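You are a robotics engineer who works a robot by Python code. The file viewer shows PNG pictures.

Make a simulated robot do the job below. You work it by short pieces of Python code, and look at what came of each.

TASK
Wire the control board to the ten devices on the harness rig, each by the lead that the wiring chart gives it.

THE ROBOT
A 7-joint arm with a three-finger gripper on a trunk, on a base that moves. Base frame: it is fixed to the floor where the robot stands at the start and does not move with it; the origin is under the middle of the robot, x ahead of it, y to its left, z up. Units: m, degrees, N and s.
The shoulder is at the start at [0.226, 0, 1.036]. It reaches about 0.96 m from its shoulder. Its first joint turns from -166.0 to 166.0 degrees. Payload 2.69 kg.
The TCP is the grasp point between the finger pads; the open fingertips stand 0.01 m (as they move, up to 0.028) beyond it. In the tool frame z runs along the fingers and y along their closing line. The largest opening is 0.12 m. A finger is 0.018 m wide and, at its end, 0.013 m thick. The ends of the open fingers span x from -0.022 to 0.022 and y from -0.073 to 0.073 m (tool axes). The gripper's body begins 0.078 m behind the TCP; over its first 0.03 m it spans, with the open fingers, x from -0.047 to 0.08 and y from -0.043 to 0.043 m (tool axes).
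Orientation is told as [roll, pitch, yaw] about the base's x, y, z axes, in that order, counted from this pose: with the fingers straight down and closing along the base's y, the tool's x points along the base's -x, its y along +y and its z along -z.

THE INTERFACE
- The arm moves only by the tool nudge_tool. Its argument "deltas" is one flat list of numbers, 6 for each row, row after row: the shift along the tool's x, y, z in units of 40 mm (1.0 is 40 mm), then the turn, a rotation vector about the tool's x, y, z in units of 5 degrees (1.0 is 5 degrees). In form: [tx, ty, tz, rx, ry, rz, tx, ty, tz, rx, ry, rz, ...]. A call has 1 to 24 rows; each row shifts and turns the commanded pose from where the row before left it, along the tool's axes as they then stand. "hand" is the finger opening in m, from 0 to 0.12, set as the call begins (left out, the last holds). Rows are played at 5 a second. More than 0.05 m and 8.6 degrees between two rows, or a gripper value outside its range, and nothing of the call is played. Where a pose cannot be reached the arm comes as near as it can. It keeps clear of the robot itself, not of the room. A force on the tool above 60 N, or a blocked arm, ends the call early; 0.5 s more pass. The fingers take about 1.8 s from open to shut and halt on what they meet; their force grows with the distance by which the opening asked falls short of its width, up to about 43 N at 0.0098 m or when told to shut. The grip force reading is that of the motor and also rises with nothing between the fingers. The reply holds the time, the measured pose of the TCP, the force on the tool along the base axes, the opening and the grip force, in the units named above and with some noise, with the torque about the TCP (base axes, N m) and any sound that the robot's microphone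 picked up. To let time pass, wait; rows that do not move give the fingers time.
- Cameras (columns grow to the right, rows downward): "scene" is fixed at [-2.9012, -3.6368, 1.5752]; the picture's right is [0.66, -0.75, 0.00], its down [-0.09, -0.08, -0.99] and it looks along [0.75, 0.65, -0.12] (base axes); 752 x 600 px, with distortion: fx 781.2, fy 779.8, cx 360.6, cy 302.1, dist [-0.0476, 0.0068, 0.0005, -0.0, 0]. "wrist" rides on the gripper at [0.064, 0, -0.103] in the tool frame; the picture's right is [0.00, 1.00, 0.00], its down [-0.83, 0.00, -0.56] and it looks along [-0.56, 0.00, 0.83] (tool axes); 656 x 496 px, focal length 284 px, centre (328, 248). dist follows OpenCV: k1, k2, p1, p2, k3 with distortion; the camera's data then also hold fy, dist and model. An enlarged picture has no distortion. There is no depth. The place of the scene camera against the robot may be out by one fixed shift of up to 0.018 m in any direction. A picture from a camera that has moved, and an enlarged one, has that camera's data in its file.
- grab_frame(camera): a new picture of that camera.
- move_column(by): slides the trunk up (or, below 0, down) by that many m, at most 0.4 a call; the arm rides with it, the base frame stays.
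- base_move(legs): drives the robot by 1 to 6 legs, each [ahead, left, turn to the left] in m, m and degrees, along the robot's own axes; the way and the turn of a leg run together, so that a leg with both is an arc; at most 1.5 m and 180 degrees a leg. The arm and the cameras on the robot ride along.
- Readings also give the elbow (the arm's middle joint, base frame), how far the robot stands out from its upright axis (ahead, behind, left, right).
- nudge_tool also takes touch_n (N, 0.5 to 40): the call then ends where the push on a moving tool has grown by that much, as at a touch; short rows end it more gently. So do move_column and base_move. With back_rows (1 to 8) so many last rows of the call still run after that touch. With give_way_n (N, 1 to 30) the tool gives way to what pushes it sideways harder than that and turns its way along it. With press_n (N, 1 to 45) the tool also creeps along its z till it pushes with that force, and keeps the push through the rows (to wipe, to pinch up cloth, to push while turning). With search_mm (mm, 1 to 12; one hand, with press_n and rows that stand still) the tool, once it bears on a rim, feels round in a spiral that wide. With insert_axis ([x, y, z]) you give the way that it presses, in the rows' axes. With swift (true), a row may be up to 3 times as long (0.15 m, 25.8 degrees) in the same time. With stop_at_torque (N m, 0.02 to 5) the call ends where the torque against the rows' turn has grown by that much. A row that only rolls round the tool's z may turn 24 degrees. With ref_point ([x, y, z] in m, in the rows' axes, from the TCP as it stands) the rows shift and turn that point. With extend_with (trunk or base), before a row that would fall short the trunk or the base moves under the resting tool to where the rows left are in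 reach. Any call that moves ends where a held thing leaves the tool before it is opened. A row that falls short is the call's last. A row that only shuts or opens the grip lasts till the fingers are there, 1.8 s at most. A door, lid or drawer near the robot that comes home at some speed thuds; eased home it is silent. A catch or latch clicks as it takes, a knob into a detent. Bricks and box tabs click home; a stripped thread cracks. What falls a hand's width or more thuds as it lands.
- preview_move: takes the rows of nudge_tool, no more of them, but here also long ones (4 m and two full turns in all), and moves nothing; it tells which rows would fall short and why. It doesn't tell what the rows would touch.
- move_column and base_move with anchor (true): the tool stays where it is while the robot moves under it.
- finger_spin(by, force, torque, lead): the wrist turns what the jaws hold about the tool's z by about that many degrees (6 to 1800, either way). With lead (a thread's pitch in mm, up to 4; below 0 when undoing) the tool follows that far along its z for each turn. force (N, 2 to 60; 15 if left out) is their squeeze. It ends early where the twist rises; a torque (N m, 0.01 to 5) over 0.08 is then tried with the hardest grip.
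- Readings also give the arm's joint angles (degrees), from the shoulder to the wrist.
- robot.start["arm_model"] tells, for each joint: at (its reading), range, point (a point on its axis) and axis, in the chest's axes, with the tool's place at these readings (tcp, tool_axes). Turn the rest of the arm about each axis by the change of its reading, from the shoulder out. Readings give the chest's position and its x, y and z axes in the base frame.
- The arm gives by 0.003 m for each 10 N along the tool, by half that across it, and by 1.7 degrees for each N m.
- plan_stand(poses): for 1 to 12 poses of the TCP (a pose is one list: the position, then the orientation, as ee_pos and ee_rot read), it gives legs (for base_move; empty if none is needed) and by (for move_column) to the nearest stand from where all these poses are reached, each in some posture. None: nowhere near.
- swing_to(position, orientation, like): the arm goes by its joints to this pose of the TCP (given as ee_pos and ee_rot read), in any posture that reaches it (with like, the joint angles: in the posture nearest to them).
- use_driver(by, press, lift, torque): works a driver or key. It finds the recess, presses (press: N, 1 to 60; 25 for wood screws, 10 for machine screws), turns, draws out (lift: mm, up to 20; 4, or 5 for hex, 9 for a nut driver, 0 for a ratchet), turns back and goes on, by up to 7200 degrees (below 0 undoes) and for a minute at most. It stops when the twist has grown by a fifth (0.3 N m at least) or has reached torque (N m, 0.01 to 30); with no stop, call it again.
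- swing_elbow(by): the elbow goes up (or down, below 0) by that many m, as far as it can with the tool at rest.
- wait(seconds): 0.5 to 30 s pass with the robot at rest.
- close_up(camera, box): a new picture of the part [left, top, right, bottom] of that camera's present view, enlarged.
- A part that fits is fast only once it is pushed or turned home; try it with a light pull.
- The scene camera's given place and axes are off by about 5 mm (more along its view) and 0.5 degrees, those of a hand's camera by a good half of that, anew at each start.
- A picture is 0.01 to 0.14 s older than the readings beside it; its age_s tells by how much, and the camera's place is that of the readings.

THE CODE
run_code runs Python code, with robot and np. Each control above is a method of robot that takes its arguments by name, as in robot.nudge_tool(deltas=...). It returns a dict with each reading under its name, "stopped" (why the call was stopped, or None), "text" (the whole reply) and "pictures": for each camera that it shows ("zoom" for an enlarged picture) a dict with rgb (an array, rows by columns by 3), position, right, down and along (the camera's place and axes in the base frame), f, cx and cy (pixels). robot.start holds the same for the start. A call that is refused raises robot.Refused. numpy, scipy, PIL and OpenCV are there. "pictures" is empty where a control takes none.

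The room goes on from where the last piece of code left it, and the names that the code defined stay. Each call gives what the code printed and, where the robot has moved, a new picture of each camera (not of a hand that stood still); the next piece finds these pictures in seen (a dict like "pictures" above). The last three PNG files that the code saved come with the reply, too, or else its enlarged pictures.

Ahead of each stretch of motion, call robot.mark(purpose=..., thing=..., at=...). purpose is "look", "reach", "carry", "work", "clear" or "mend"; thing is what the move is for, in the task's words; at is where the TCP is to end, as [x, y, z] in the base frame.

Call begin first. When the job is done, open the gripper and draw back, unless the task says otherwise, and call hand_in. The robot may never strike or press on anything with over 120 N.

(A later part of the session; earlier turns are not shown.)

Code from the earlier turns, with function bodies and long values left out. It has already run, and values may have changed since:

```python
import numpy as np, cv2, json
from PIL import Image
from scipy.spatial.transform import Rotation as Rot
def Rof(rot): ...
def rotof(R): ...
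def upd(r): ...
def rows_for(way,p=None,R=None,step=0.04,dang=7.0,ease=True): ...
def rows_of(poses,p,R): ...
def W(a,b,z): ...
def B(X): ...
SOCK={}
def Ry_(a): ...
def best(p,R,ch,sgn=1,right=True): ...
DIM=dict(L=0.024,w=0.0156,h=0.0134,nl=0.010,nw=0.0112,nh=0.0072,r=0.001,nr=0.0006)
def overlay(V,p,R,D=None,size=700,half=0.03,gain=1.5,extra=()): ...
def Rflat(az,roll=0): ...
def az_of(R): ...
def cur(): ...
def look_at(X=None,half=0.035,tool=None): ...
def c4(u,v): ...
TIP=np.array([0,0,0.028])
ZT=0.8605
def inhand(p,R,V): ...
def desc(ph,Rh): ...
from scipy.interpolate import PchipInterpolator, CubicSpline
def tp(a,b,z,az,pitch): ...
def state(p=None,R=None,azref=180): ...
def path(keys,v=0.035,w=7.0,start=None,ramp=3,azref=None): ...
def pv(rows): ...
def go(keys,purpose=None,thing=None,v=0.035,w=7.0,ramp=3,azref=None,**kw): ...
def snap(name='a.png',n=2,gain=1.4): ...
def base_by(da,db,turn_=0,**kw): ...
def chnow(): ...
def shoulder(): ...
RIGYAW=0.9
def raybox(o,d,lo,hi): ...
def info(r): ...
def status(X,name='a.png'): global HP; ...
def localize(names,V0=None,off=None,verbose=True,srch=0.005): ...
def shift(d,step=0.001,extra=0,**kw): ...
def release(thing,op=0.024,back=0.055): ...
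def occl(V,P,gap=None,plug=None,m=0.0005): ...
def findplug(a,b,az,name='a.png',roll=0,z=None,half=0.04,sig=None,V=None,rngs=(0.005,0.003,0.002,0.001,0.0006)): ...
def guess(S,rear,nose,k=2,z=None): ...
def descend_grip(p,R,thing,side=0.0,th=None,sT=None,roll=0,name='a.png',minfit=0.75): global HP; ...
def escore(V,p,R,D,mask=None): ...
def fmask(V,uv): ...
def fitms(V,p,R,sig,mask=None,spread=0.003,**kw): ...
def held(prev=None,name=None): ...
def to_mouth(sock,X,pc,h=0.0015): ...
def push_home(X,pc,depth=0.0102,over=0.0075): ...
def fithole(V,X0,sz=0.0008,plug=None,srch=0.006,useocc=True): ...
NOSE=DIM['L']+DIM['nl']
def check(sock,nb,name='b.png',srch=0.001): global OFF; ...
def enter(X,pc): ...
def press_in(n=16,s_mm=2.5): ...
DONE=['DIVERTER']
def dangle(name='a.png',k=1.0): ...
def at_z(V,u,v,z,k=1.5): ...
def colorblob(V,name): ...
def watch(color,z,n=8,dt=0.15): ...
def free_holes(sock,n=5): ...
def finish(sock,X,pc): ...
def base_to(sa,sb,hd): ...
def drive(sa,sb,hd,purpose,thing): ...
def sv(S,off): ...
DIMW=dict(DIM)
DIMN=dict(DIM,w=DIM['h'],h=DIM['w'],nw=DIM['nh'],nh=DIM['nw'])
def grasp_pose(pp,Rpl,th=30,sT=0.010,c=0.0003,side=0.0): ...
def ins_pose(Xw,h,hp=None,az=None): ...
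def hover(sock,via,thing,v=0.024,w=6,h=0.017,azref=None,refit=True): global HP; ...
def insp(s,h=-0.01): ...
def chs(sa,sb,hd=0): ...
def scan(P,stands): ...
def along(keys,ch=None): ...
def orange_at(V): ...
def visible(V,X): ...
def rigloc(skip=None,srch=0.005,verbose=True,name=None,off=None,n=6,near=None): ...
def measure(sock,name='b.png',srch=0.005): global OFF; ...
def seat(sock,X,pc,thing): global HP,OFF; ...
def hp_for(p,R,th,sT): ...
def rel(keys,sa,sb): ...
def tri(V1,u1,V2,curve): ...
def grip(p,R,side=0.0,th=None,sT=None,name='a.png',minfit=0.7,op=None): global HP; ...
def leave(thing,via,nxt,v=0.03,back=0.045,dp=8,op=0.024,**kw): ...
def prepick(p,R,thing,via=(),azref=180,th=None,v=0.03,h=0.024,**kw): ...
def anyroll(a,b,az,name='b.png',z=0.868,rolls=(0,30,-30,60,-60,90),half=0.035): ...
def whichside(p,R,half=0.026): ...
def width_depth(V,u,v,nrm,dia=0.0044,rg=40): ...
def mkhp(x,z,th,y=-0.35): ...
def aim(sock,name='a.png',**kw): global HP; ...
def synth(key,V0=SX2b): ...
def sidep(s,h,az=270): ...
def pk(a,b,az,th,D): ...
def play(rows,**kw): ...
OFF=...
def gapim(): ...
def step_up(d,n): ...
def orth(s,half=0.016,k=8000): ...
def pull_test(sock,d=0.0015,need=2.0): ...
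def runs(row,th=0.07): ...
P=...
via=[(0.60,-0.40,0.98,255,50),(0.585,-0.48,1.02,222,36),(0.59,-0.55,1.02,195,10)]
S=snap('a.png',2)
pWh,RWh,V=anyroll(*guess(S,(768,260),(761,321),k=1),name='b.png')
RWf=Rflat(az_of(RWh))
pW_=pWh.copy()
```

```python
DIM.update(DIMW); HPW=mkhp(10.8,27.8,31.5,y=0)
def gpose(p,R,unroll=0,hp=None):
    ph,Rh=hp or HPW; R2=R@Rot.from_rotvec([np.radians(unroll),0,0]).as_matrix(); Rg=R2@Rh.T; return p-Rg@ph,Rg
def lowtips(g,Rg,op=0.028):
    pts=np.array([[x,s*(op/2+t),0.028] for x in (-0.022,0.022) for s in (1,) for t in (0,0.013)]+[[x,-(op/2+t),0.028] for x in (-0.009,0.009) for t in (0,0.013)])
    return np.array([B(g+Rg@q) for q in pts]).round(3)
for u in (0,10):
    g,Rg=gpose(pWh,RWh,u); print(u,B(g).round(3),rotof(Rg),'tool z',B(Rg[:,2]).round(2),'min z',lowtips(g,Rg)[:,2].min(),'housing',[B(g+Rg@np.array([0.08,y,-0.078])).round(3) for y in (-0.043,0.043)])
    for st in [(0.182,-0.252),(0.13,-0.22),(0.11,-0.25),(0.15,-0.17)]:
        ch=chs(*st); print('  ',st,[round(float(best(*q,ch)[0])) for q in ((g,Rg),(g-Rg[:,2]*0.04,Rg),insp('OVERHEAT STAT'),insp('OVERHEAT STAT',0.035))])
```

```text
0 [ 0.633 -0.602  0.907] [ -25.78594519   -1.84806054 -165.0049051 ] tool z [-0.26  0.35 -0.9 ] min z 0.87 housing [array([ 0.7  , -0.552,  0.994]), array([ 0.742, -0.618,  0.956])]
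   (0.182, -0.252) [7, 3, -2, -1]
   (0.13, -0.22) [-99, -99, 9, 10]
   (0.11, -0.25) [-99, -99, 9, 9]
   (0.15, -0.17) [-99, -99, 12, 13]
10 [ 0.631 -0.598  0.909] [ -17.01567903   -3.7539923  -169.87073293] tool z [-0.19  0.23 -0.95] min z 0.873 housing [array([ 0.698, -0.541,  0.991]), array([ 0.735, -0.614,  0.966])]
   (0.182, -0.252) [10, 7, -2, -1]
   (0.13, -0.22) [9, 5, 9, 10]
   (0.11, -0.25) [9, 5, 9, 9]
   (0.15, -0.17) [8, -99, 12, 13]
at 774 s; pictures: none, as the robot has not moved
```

```python
g,Rg=gpose(pWh,RWh,12)
leg,_=base_to(0.125,-0.23,0); robot.mark(purpose='reach',thing='white lead, second plug',at=g.round(4).tolist())
r=upd(robot.base_move(legs=[leg],anchor=True)); print(info(r),shoulder().round(3),state().round(3))
def curve(ways,v=0.02,w=5.0,ramp=2,start=None):
    """smooth rows through full poses"""
    p0,R0=start or cur(); Ps=np.array([p0]+[x[0] for x in ways]); RV=np.array([np.zeros(3)]+[Rot.from_matrix(x[1]@R0.T).as_rotvec() for x in ways])
    d=np.r_[0,np.cumsum(np.maximum(np.linalg.norm(np.diff(Ps,axis=0),axis=1)/v,np.degrees(np.linalg.norm(np.diff(RV,axis=0),axis=1))/w)+1e-6)]
    f_=PchipInterpolator(d,np.c_[Ps,RV]); n=max(2,int(np.ceil(d[-1]*1.1+ramp-1))); i=np.arange(n); sp=np.minimum(1,np.minimum(i+1,n-i)/ramp); sv_=np.cumsum(sp)/sp.sum()*d[-1]
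    poses=[(f_(x)[:3],Rot.from_rotvec(f_(x)[3:]).as_matrix()@R0) for x in sv_]
    return rows_of(poses,p0,R0),poses
rows,poses=curve([(g-Rg[:,2]*0.075,Rg),(g-Rg[:,2]*0.028,Rg)],v=0.025); t=pv(np.vstack([rows,rows_for([(g,Rg)],*poses[-1])])); print(len(rows),t)
if t.startswith('every'):
    r=play(rows,hand=0.03); print(info(r),r['joint angles']); S=snap('a.png',2)
```

```text
({'time_s': 776.0, 'wrist_force': [-0.3, -0.3, -0.4], 'moment': [0.03, -0.03, 0.0], 'finger_gap': 0.0248, 'grip_force': 0.0}, []) [ 0.125 -0.233  1.035] [  0.587  -0.549   1.024 194.885  10.026]
9 would fall short: row 6 (row 6: joint 6 at its end (1 is at the shoulder); short by 0.007 m and 1.0 degrees; another posture of the arm reaches the last pose; with extend_with the robot looks for a place from which the rows are in reach)
at 776 s; pictures: scene, wrist
```

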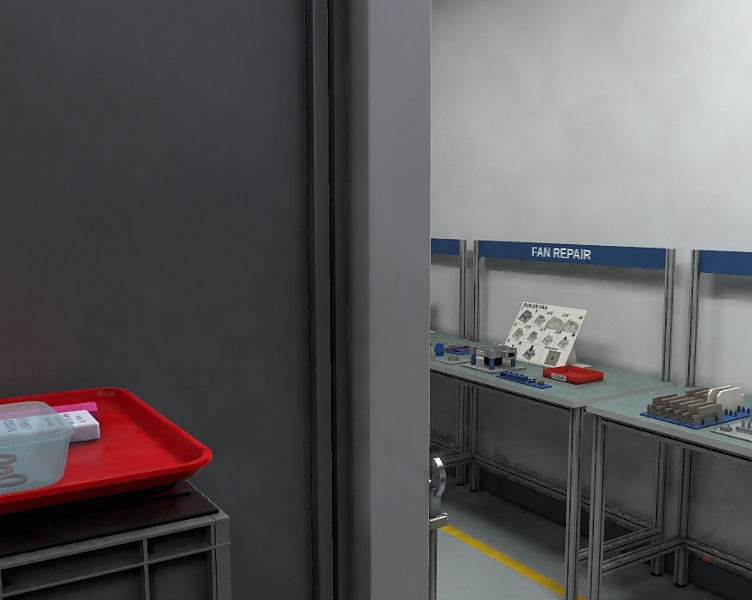

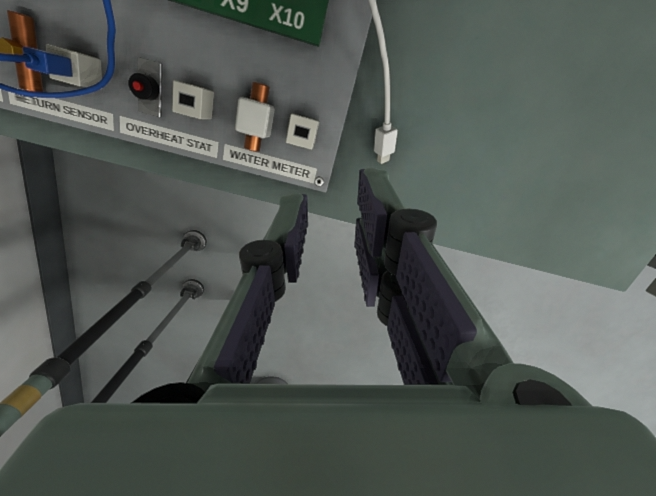

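```python
gv,Rv=gpose(pWh,RWh,24)
rows,poses=curve([(gv-Rv[:,2]*0.06+W(-0.012,0,0),Rv),(g-Rg[:,2]*0.026,Rg)],v=0.025); t=pv(np.vstack([rows,rows_for([(g,Rg)],*poses[-1])])); print(len(rows),t)
if t.startswith('every'):
    r=play(rows,hand=0.03); print(info(r),r['joint angles']); S=snap('a.png',2)
    V=look_at(pWh+RWh[:,0]*0.014,0.028); p2,R2,D,inf=fitms(V,pWh,RWh,[.004,.004,.004,.15,.15,.15],spread=0.003,mask=fmask)
    print(B(p2).round(4),az_of(R2),np.degrees(np.arcsin(R2[2,0])),np.degrees(np.arctan2(R2[2,1],R2[2,2])),inf['inl'],inf['score'],desc(*inhand(p2,R2,V))); Image.fromarray(overlay(V,p2,R2,size=600)).save('b.png')
```

```text
9 every row is in reach
({'time_s': 778.2, 'wrist_force': [-0.4, -0.4, 0.1], 'moment': [0.02, -0.02, 0.02], 'finger_gap': 0.0301, 'grip_force': 0.1}, []) [57.2, 101.6, -92.1, 40.0, -72.0, 110.9, -41.5]
[ 0.6362 -0.588   0.8808] -160.91541333928635 -26.598303471446 -29.517424756747264 1.0 0.9952130913734436 {'pos': [11.5, 3.3, 52.0], 'theta': np.float64(31.5), 'yaw': np.float64(0.5), 'roll': np.float64(12.5)}
at 778 s; pictures: scene, wrist, a.png, b.png
```

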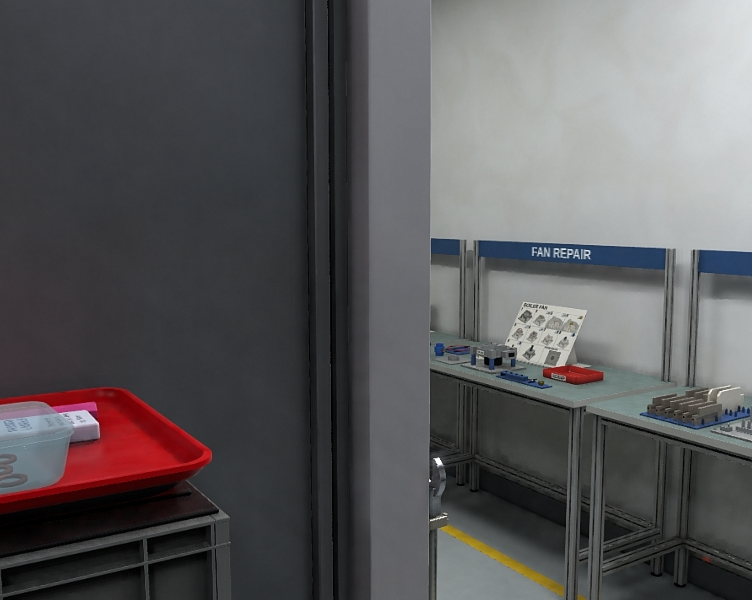

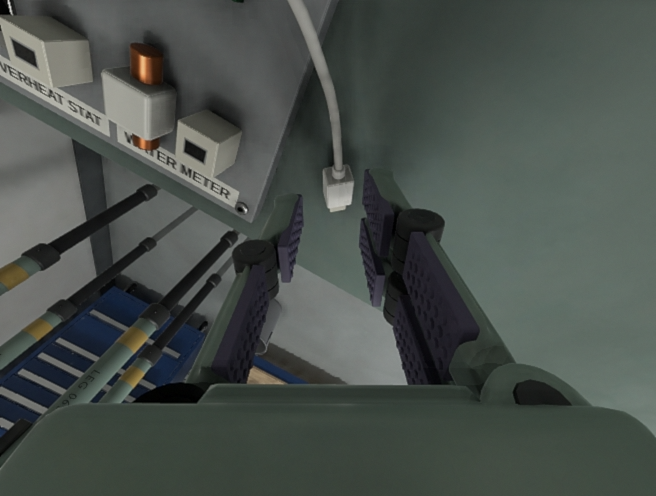

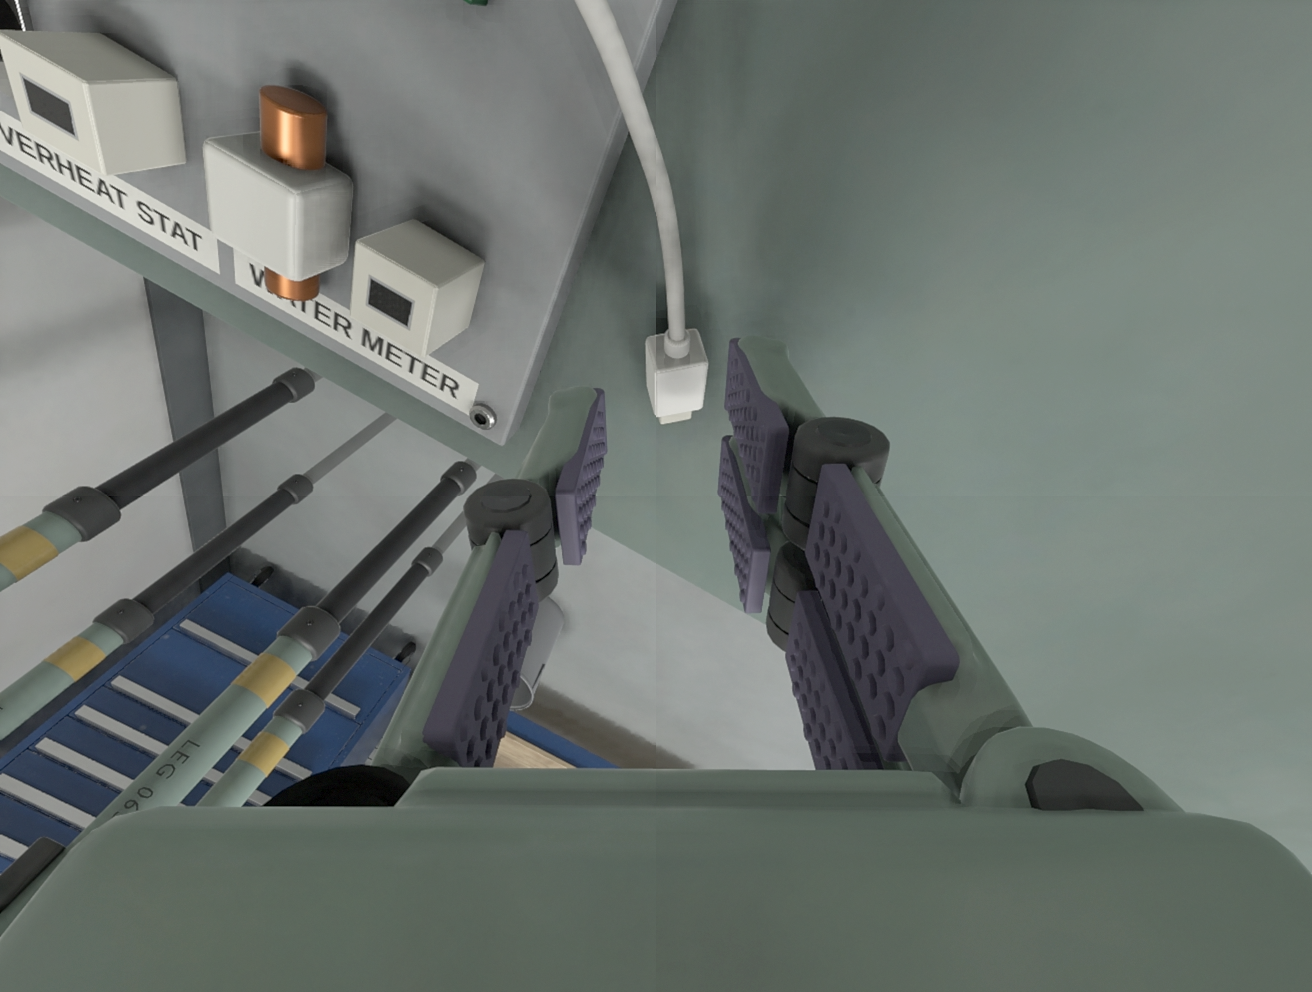

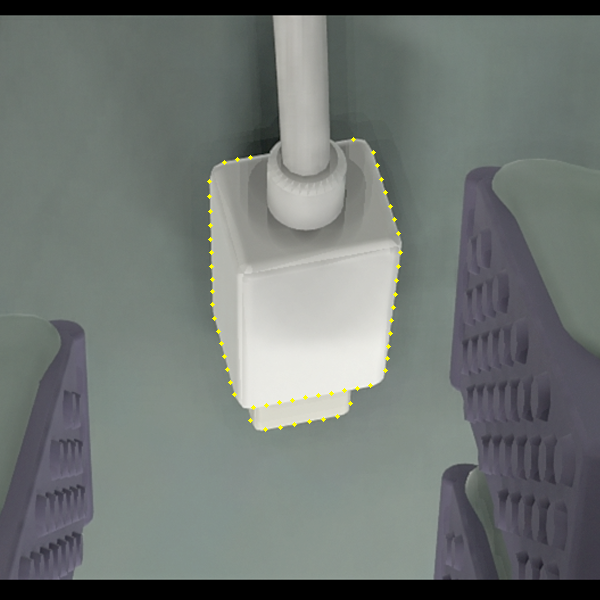

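```python
g,Rg=gpose(p2,R2,11); pc=V['pose']
rows=rows_for([(g-Rg[:,2]*0.008,Rg,0.006),(g,Rg,0.003)],*pc,dang=2); r=play(rows,touch_n=3); print(len(rows),info(r))
V=look_at(tool=[0.004,0,0.028],half=0.028); p3,R3,D,inf=fitms(V,p2,R2,[.003,.003,.003,.1,.1,.1],spread=0.002,mask=fmask)
h=inhand(p3,R3,V); print(desc(*h),inf['inl'],inf['score']); im1=overlay(V,p3,R3,size=600)
if inf['inl']>0.75 and abs(h[0][1])<0.003 and abs(h[0][0]-0.011)<0.0025 and abs(h[0][2]-0.0275)<0.003:
    r=play(np.zeros((1,6)),hand=0.004); print(info(r))
    HP=mkhp(1000*h[0][0],1000*h[0][2],desc(*h)['theta']); HP=held(name='c.png')
Image.fromarray(im1).save('b.png'); print(state(),rotof(cur()[1]))
```

```text
6 ({'time_s': 779.8, 'wrist_force': [-0.1, -1.0, 0.8], 'moment': [0.0, -0.03, -0.01], 'finger_gap': 0.0301, 'grip_force': 0.0}, [])
{'pos': [10.6, -1.9, 30.3], 'theta': np.float64(31.6), 'yaw': np.float64(-0.0), 'roll': np.float64(11.7)} 1.0 0.9680858850479126
({'time_s': 780.8, 'wrist_force': [-0.6, 0.2, -0.2], 'mean force': [0.0, -0.09, 0.18], 'moment': [0.0, -0.03, -0.02], 'finger_gap': 0.004, 'grip_force': 0.0}, [])
in hand {'pos': [13.3, -1.8, 31.5], 'theta': np.float64(23.9), 'yaw': np.float64(-2.5), 'roll': np.float64(2.6)} 0.9 0.27
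[  0.62867429  -0.59552282   0.88351643 208.71324754  -3.78462594] [ -16.0656561    -3.78462594 -169.58675246]
at 781 s; pictures: scene, wrist, c.png, b.png
```

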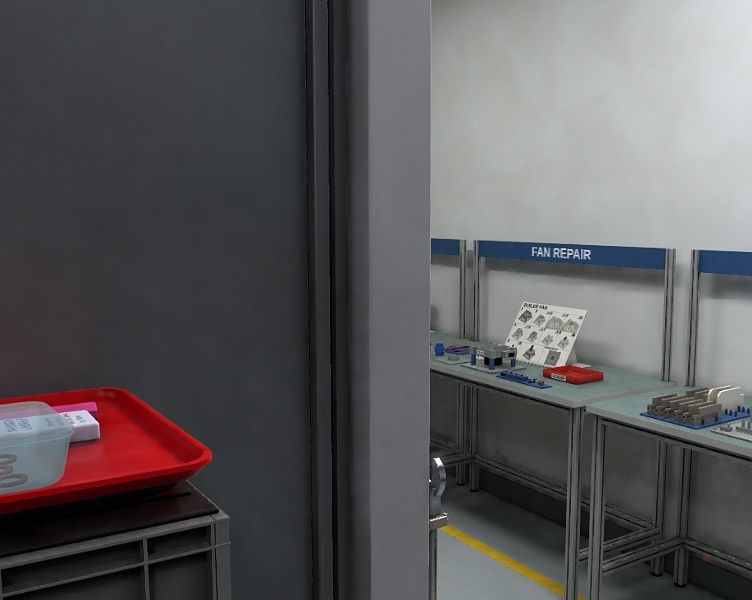

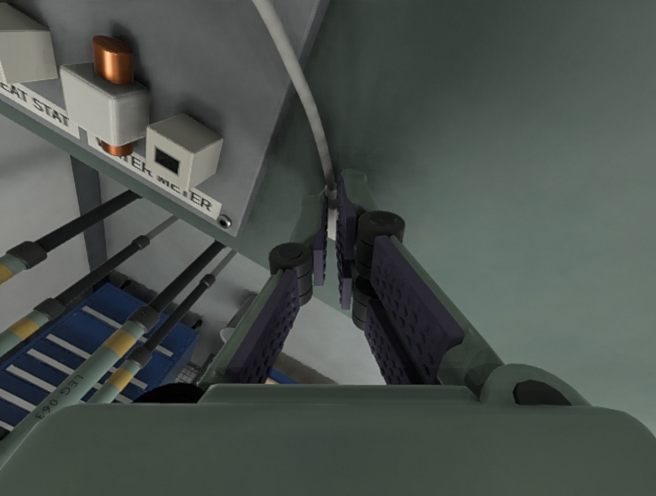

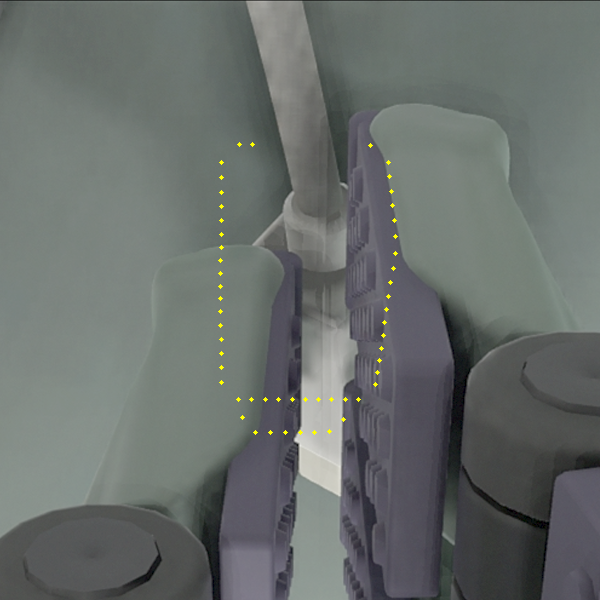

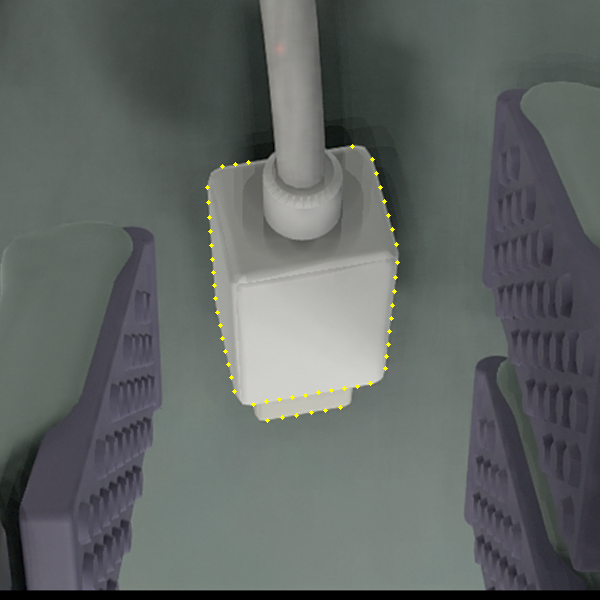

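```python
robot.mark(purpose='mend',thing='white lead, second plug',at=cur()[0].round(4).tolist())
r=play(np.zeros((1,6)),hand=0.03); print(info(r))
V=look_at(tool=[0.004,0,0.032],half=0.03); out=[]
for dr in (0,25,-25,50):
    for dz in (0,-0.005):
        try: p_,R_,D,inf=fitms(V,p3+[0,0,dz],R3@Rot.from_rotvec([np.radians(dr),0,0]).as_matrix(),[.004,.004,.004,.3,.25,.2],spread=0.003,mask=fmask); out.append((inf['score']+inf['inl'],p_,R_,inf))
        except Exception as e: pass
out.sort(key=lambda x:-x[0]); _,p4,R4,inf=out[0]
print(B(p4).round(4),az_of(R4),'slope',np.degrees(np.arcsin(R4[2,0])),'roll',np.degrees(np.arctan2(R4[2,1],R4[2,2])),inf['inl'],inf['score'],desc(*inhand(p4,R4,V))); Image.fromarray(overlay(V,p4,R4,size=600)).save('b.png')
```

```text
({'time_s': 781.7, 'wrist_force': [-0.9, -0.1, 0.3], 'mean force': [0.17, -0.28, 0.18], 'moment': [0.01, -0.02, 0.02], 'finger_gap': 0.0298, 'grip_force': 0.1}, [])
[ 0.6332 -0.591   0.8797] -151.525621095732 slope -23.414993033111916 roll -64.41913806533844 0.9347826086956522 0.9481663703918457 {'pos': [6.4, -0.8, 31.7], 'theta': np.float64(26.3), 'yaw': np.float64(7.1), 'roll': np.float64(49.5)}
at 782 s; pictures: scene, wrist, b.png
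```

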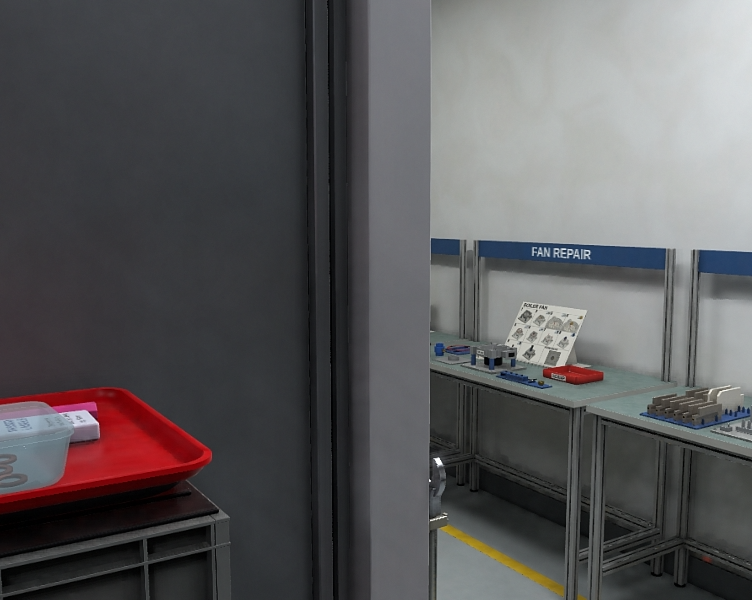

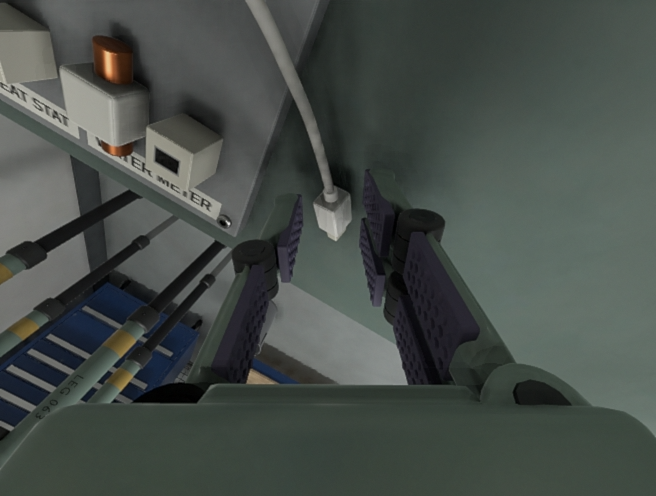

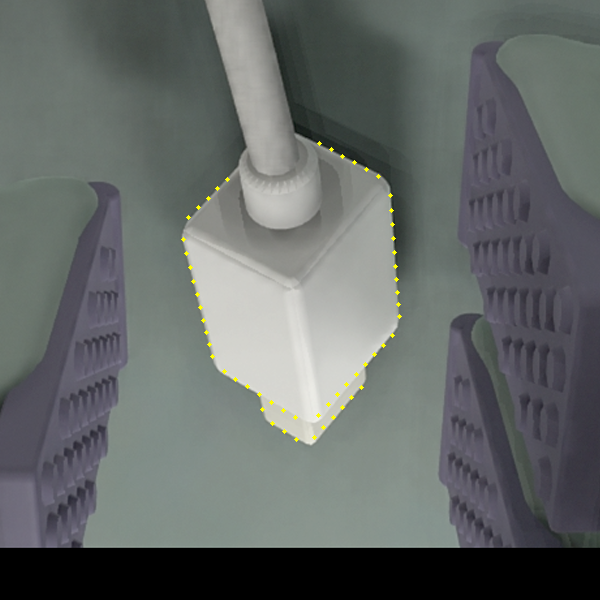

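```python
DIM.update(DIMN)
R4n=R4@Rot.from_rotvec([np.radians(90),0,0]).as_matrix(); print('roll',np.degrees(np.arctan2(R4n[2,1],R4n[2,2])))
HPn=mkhp(11,25.3,37,y=0)
for u in (0,-5,-10):
    g,Rg=gpose(p4,R4n,u,HPn); print(u,B(g).round(3),rotof(Rg).round(1),'tool z',B(Rg[:,2]).round(2),'tips',lowtips(g,Rg,0.03)[[1,3,5,7]].tolist(),'housing',[B(g+Rg@np.array([0.08,y,-0.078])).round(3) for y in (-0.043,0,0.043)])
    print('   ',best(g,Rg,chnow()),np.degrees(Rot.from_matrix(Rg@cur()[1].T).magnitude()))
print(best(*sidep('OVERHEAT STAT',-0.01),chnow()),best(*sidep('OVERHEAT STAT',0.035),chnow()))
```

```text
roll 25.58086193466155
0 [ 0.624 -0.583  0.904] [ 23.8 -10.4 174.9] tool z [-0.07 -0.43 -0.9 ] tips [[0.609, -0.624, 0.894], [0.651, -0.614, 0.886], [0.606, -0.572, 0.87], [0.623, -0.568, 0.867]] housing [array([ 0.694, -0.494,  0.943]), array([ 0.706, -0.531,  0.96 ]), array([ 0.718, -0.569,  0.977])]
    (np.float64(11.539110521039476), array([  68.79561273,   99.27803895,  -88.03829053,   85.23245688, -104.6503985 ,  103.46088948,   -1.96413285])) 41.31540371821875
-5 [ 0.625 -0.585  0.905] [ 19.2 -11.5 177.7] tool z [-0.09 -0.37 -0.93] tips [[0.611, -0.626, 0.893], [0.652, -0.614, 0.884], [0.605, -0.573, 0.872], [0.622, -0.568, 0.869]] housing [array([ 0.694, -0.496,  0.948]), array([ 0.708, -0.534,  0.961]), array([ 0.721, -0.573,  0.975])]
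    (np.float64(12.332824317665526), array([  68.28582818,  100.29844054,  -88.70846126,   81.67318072, -100.16004736,  102.66717568,   -6.98522567])) 36.60260037738536
-10 [ 0.626 -0.587  0.906] [  14.6  -12.4 -179.4] tool z [-0.11 -0.31 -0.95] tips [[0.613, -0.627, 0.891], [0.653, -0.614, 0.882], [0.604, -0.573, 0.875], [0.621, -0.567, 0.871]] housing [array([ 0.693, -0.499,  0.952]), array([ 0.709, -0.538,  0.962]), array([ 0.724, -0.576,  0.973])]
    (np.float64(11.762575181813162), array([ 67.46294295, 101.23742482, -89.69125638,  77.69754427, -95.73623058, 102.2538947 , -12.23395252])) 31.973793936954234
(np.float64(19.103523055980148), array([ 73.30156649,  92.91587515, -88.32705222,  68.72146699, -34.82389421,  95.89647694, -91.16816795])) (np.float64(16.43970059444024), array([ 72.75181234,  95.89089985, -85.51273904,  67.31955724, -32.81822695,  98.56029941, -88.4181585 ]))
at 782 s; pictures: none, as the robot has not moved
```

```python
g,Rg=gpose(p4,R4n,-3,HPn); pc=V['pose']
gm,Rm=gpose(p4,R4n,-20,mkhp(9,33,33,y=0))
robot.mark(purpose='mend',thing='white lead, second plug',at=g.round(4).tolist())
rows,poses=curve([(gm,Rm),(g-Rg[:,2]*0.006,Rg)],v=0.006,w=5,start=pc); t=pv(rows); print(len(rows),t)
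r=play(rows); print(info(r))
V=look_at(tool=[0.004,0,0.03],half=0.028); p5,R5,D,inf=fitms(V,p4,R4n,[.003,.003,.003,.15,.1,.1],spread=0.002,mask=fmask)
print(B(p5).round(4),desc(*inhand(p5,R5,V)),inf['inl'],inf['score']); im1=overlay(V,p5,R5,size=600)
if inf['inl']>0.75 and abs(desc(*inhand(p5,R5,V))['roll'])<12:
    g,Rg=gpose(p5,R5,0,HPn); Rg=V['pose'][1]; g=p5-Rg@HPn[0]
    r=play(np.vstack([rows_for([(g,Rg,0.0025)],*V['pose'],dang=2),np.zeros((1,6))]),touch_n=3); print(info(r))
    V=look_at(tool=[0.004,0,0.028],half=0.028); p6,R6,D,inf=fitms(V,p5,R5,[.002,.002,.002,.1,.1,.1],spread=0.002,mask=fmask)
    print(desc(*inhand(p6,R6,V)),inf['inl'],inf['score']); im1=np.hstack([im1,overlay(V,p6,R6,size=600)])
Image.fromarray(im1).save('b.png')
```

```text
10 every row is in reach
({'time_s': 784.1, 'wrist_force': [0.0, 0.0, -0.3], 'moment': [-0.01, 0.0, 0.0], 'finger_gap': 0.0298, 'grip_force': 0.1}, [])
[ 0.6332 -0.5878  0.8826] {'pos': [11.8, -0.5, 27.3], 'theta': np.float64(39.4), 'yaw': np.float64(0.6), 'roll': np.float64(-0.5)} 0.96 0.8891196250915527
({'time_s': 784.6, 'wrist_force': [-0.5, 0.7, 0.9], 'moment': [0.01, -0.02, 0.02], 'finger_gap': 0.0298, 'grip_force': 0.0}, [])
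{'pos': [11.3, 0.2, 25.9], 'theta': np.float64(40.2), 'yaw': np.float64(0.6), 'roll': np.float64(0.0)} 0.9387755102040817 0.8669691681861877
at 785 s; pictures: scene, wrist, b.png
```

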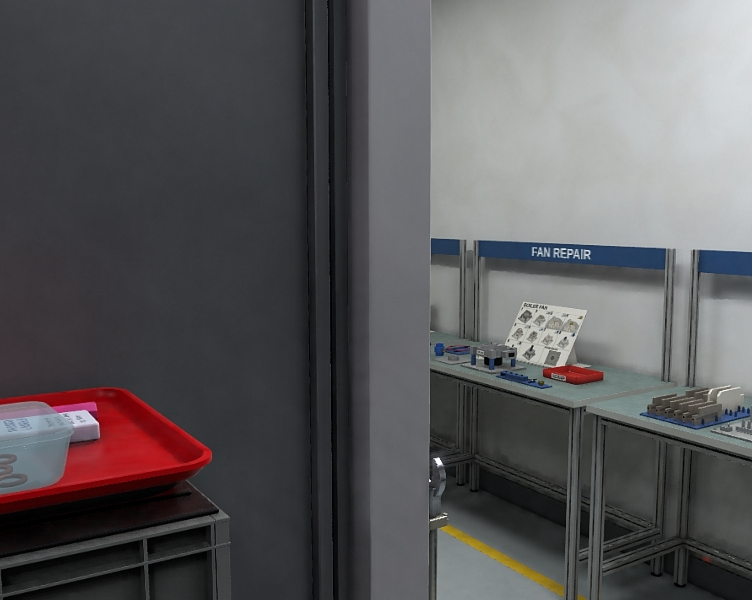

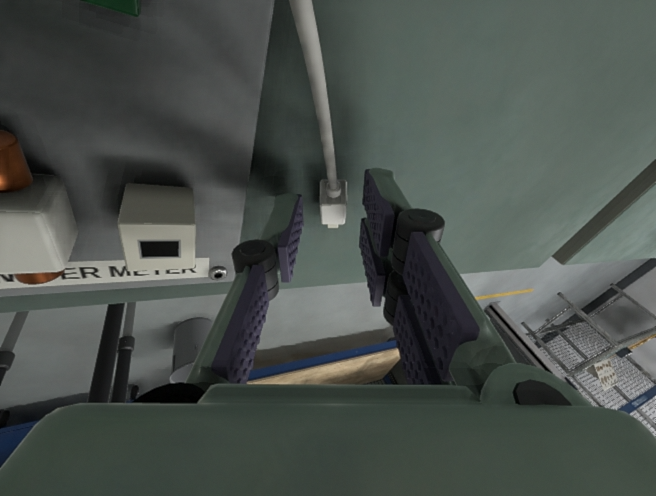

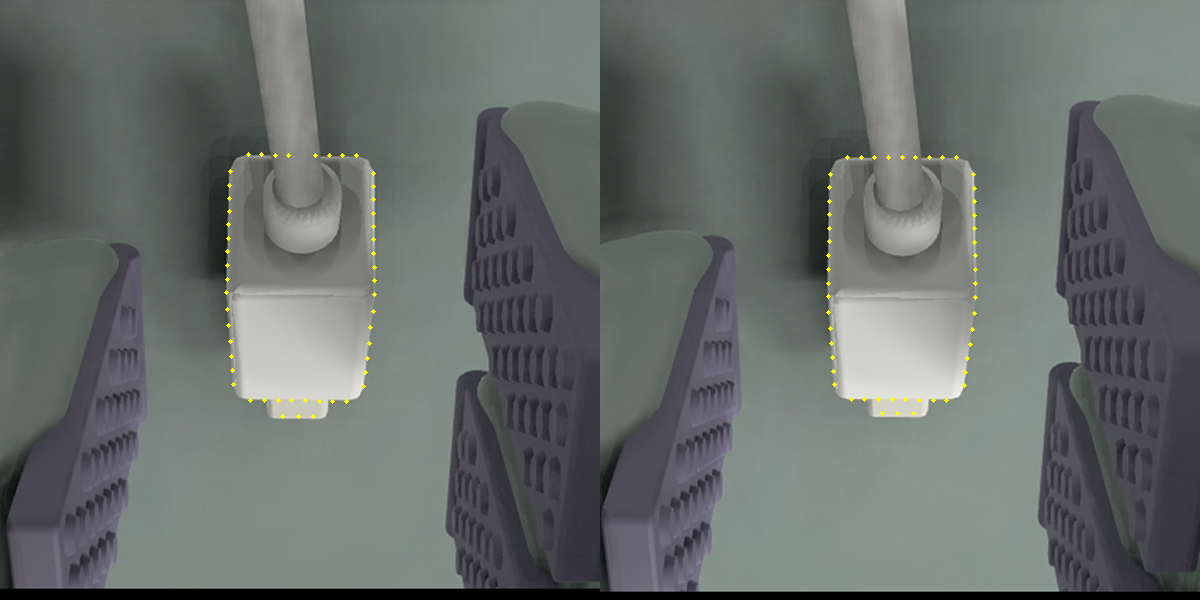

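```python
r=play(np.zeros((1,6)),hand=0.004); print(info(r))
HP=mkhp(11.3,25.9,39); HP=held(name='c.png'); print(state(azref=200),rotof(cur()[1]))
```

```text
({'time_s': 786.0, 'wrist_force': [0.5, -0.2, -0.7], 'mean force': [-0.1, -0.11, -0.03], 'moment': [0.02, -0.01, 0.04], 'finger_gap': 0.0144, 'grip_force': 37.2}, [])
in hand {'pos': [10.1, -0.1, 28.8], 'theta': np.float64(37.3), 'yaw': np.float64(0.6), 'roll': np.float64(-2.3)} 0.88 0.88
[  0.62304864  -0.59056205   0.88242413 194.45416291 -11.17433688] [ 20.88046848 -11.17433688 176.15416291]
at 786 s; pictures: scene, wrist, c.png
```

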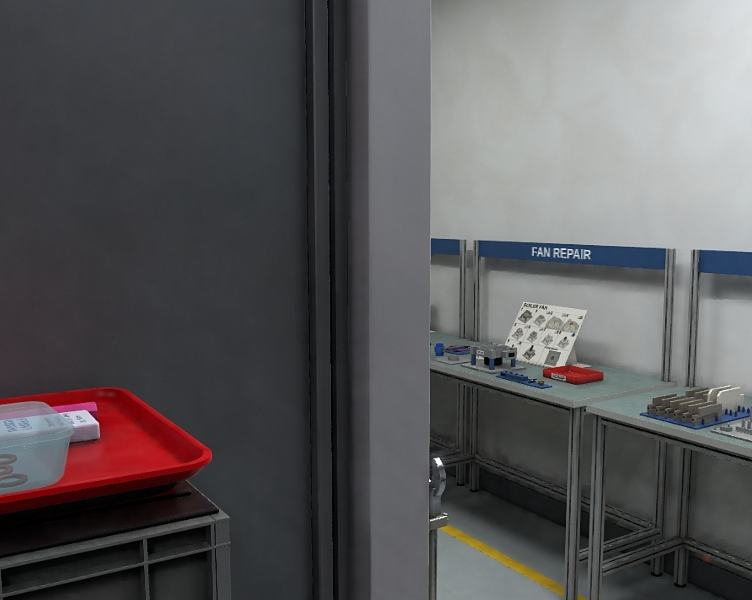

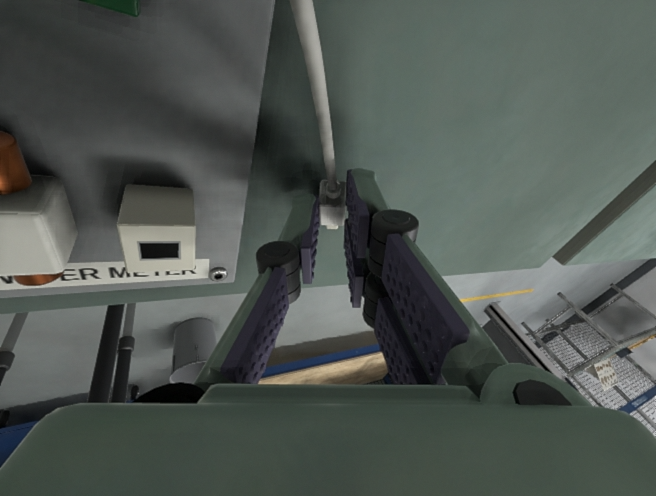

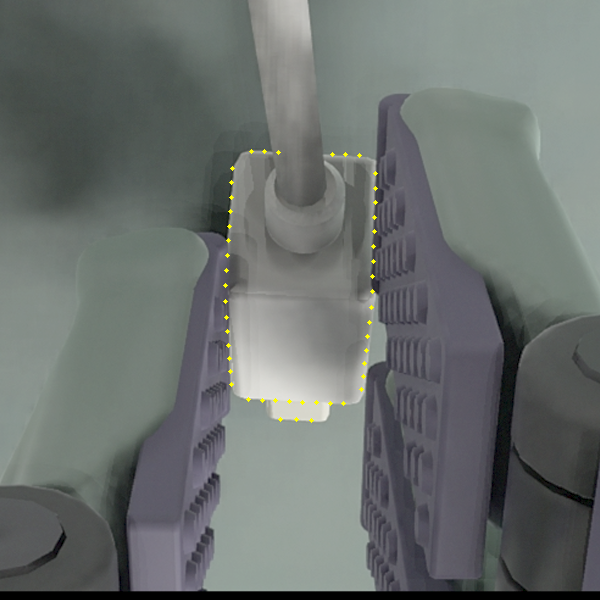

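```python
AZ=270
g,Rg=ins_pose(W(*(SOCK['OVERHEAT STAT']+OFF)),0.015)
Rr=Rof([12,3,200-18.3])
ways=[(W(0.62,-0.583,0.925)-Rr@TIP,Rr),tp(0.608,-0.535,0.97,228,34),tp(0.605,-0.465,0.975,256,51),(g+[0,0,0.016],Rg),(g,Rg)]
rows,poses=curve(ways,v=0.022,w=6,ramp=3); t=pv(rows); print(len(rows),t,np.abs(rows[:,3:]).max()*5,[round(float(best(*q,chnow())[0])) for q in ways])
if t.startswith('every'):
    robot.mark(purpose='carry',thing='white lead',at=g.round(4).tolist()); r=play(rows); print(info(r),r['joint angles'])
    HP=held(name='c.png'); S=snap('a.png',2); X,pc=measure('OVERHEAT STAT')
```

```text
24 every row is in reach 5.0489607931084155 [15, 24, 21, 17, 18]
({'time_s': 791.3, 'wrist_force': [-0.1, -0.1, 0.4], 'moment': [0.03, -0.01, 0.01], 'finger_gap': 0.0144, 'grip_force': 38.1}, []) [70.5, 81.9, -67.2, 68.8, -51.0, 106.2, -79.6]
in hand {'pos': [9.6, -0.2, 30.1], 'theta': np.float64(36.2), 'yaw': np.float64(2.0), 'roll': np.float64(-3.0)} 0.89 0.87
offset mm [-0.2 -3.1 -0.7] sd/0.1mm [0.11 0.08 0.14] [('RETURN SENSOR', 0.77, 0.33), ('X8', 0.99, 0.3), ('X9', 1.0, 0.18), ('X7', 0.84, 0.43), ('X10', 0.95, 0.22), ('X6', 0.95, 0.34)]
in hand {'pos': [9.6, -0.2, 30.2], 'theta': np.float64(36.1), 'yaw': np.float64(2.3), 'roll': np.float64(-3.3)} 0.96 | hole [ 0.6143 -0.4163  0.9003] vs map [ 0.  -3.2 -0.7] fit 0.58 | nose-hole mm [ 1.2  1.1 11.5] axis [ 0.041 -0.017 -0.999]
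at 791 s; pictures: scene, wrist, c.png, a.png, b.png
```

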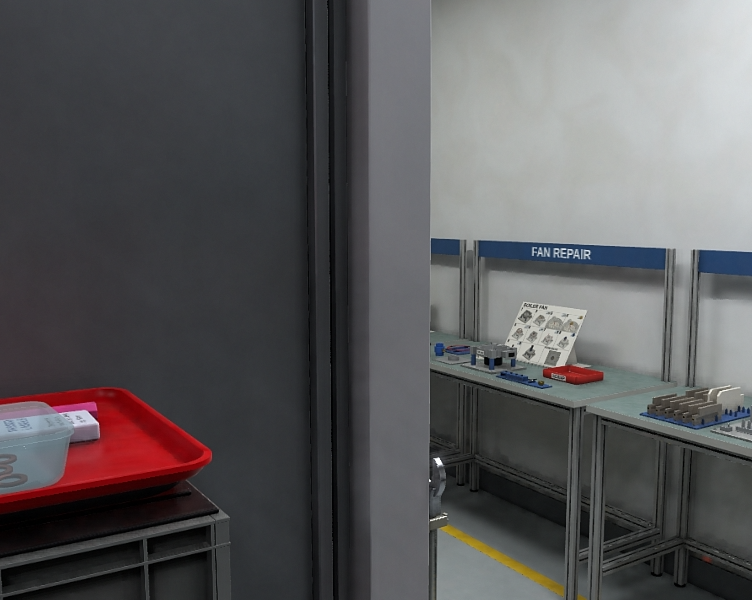

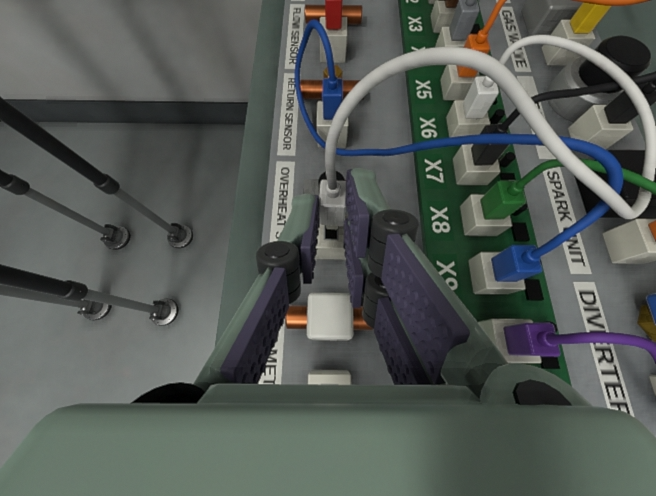

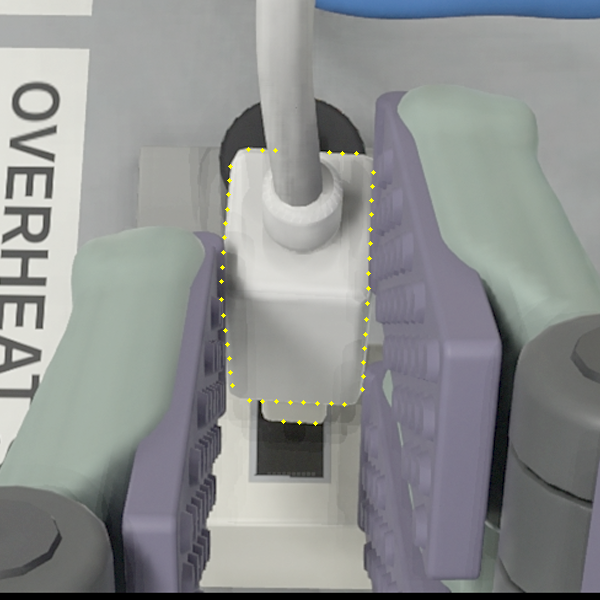

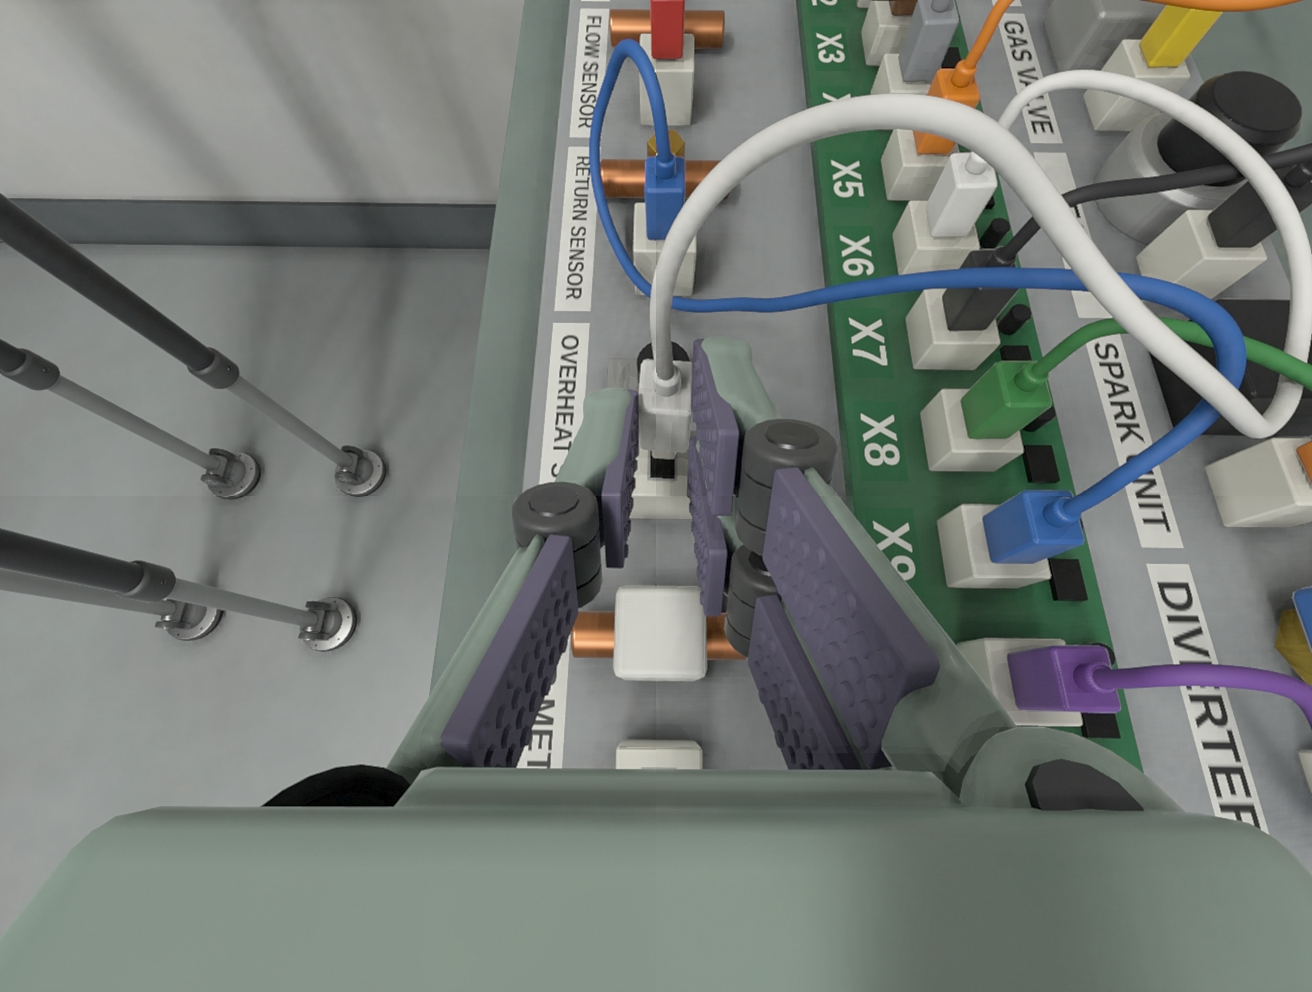

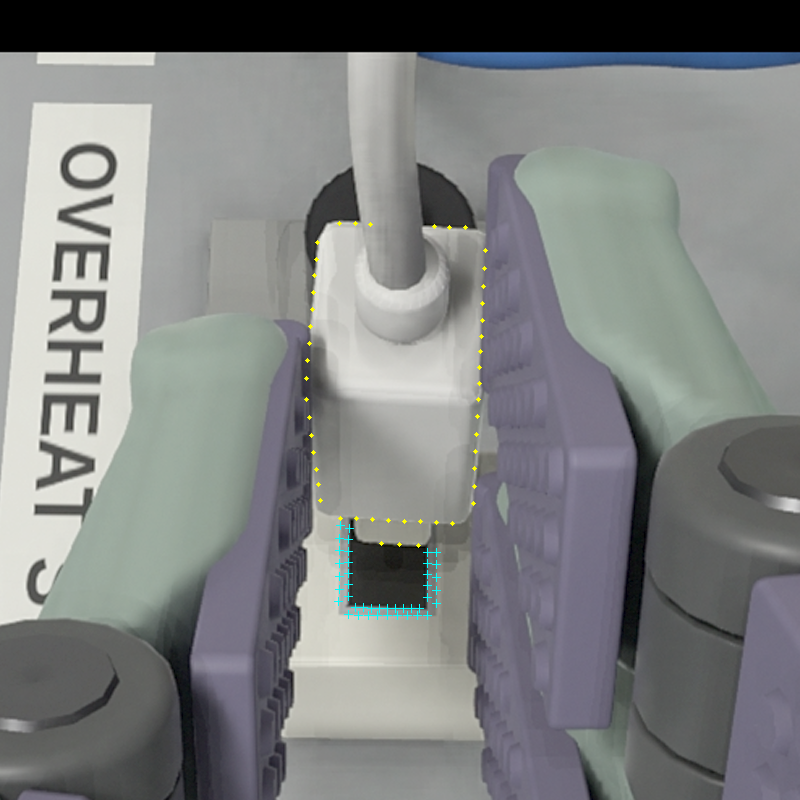

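```python
def ins_pose(Xw,h,hp=None,az=None):
    az=AZ if az is None else az
    ph,Rh=hp or HP
    Rpl=Rflat(az+RIGYAW)@Ry_(np.pi/2); R=Rpl@Rh.T
    return Xw+[0,0,h]-R@(ph+Rh[:,0]*NOSE),R
ok=seat('OVERHEAT STAT',X,pc,'white lead'); print(ok,len(DONE),state(azref=270))
```

```text
offset mm [-0.  -2.7 -0.5] sd/0.1mm [0.11 0.08 0.14] [('RETURN SENSOR', 0.98, 0.32), ('X8', 0.99, 0.45), ('X9', 1.0, 0.08), ('X7', 0.88, 0.22), ('X10', 0.97, 0.87), ('X6', 0.58, 0.63)]
in hand {'pos': [9.6, -0.2, 30.4], 'theta': np.float64(36.0), 'yaw': np.float64(2.2), 'roll': np.float64(-3.3)} 0.89 | hole [ 0.6143 -0.4159  0.9005] vs map [ 0.1 -2.8 -0.5] fit 0.39 | nose-hole mm [ 1.9 -0.5  5.8] axis [-0.001 -0.003 -1.   ]
mouth F [1.2, -0.7, 0.2] 
({'time_s': 797.7, 'wrist_force': [-2.6, 2.2, 2.6], 'mean force': [0.45, -0.93, 7.42], 'moment': [0.13, 0.1, 0.07], 'finger_gap': 0.0139, 'grip_force': 38.1, 'stopped': 'stopped in row 3: it sank and bears again, or is held from two sides; the commanded pose is now the measured one'}, ['the tool went since the first touch: [-0.0009, -0.0027, -0.0088]', 'heard: snap', 'stopped in row 3: it sank and bears again, or is held from two sides; the commanded pose is now the measured one']) moved [ 0.6 -2.1 -9. ]
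pull: force [-2.58, 2.46, 0.03] gap 0.0139 []
pull: force [-2.85, 2.0, -1.91] gap 0.0139 []
pull: force [-4.13, 0.4, -3.64] gap 0.0139 []
SEATED OVERHEAT STAT
True 19 [  0.61421932  -0.42588583   0.91559355 271.16597999  57.13040244]
at 800 s; pictures: scene, wrist, b.png, c.png
```

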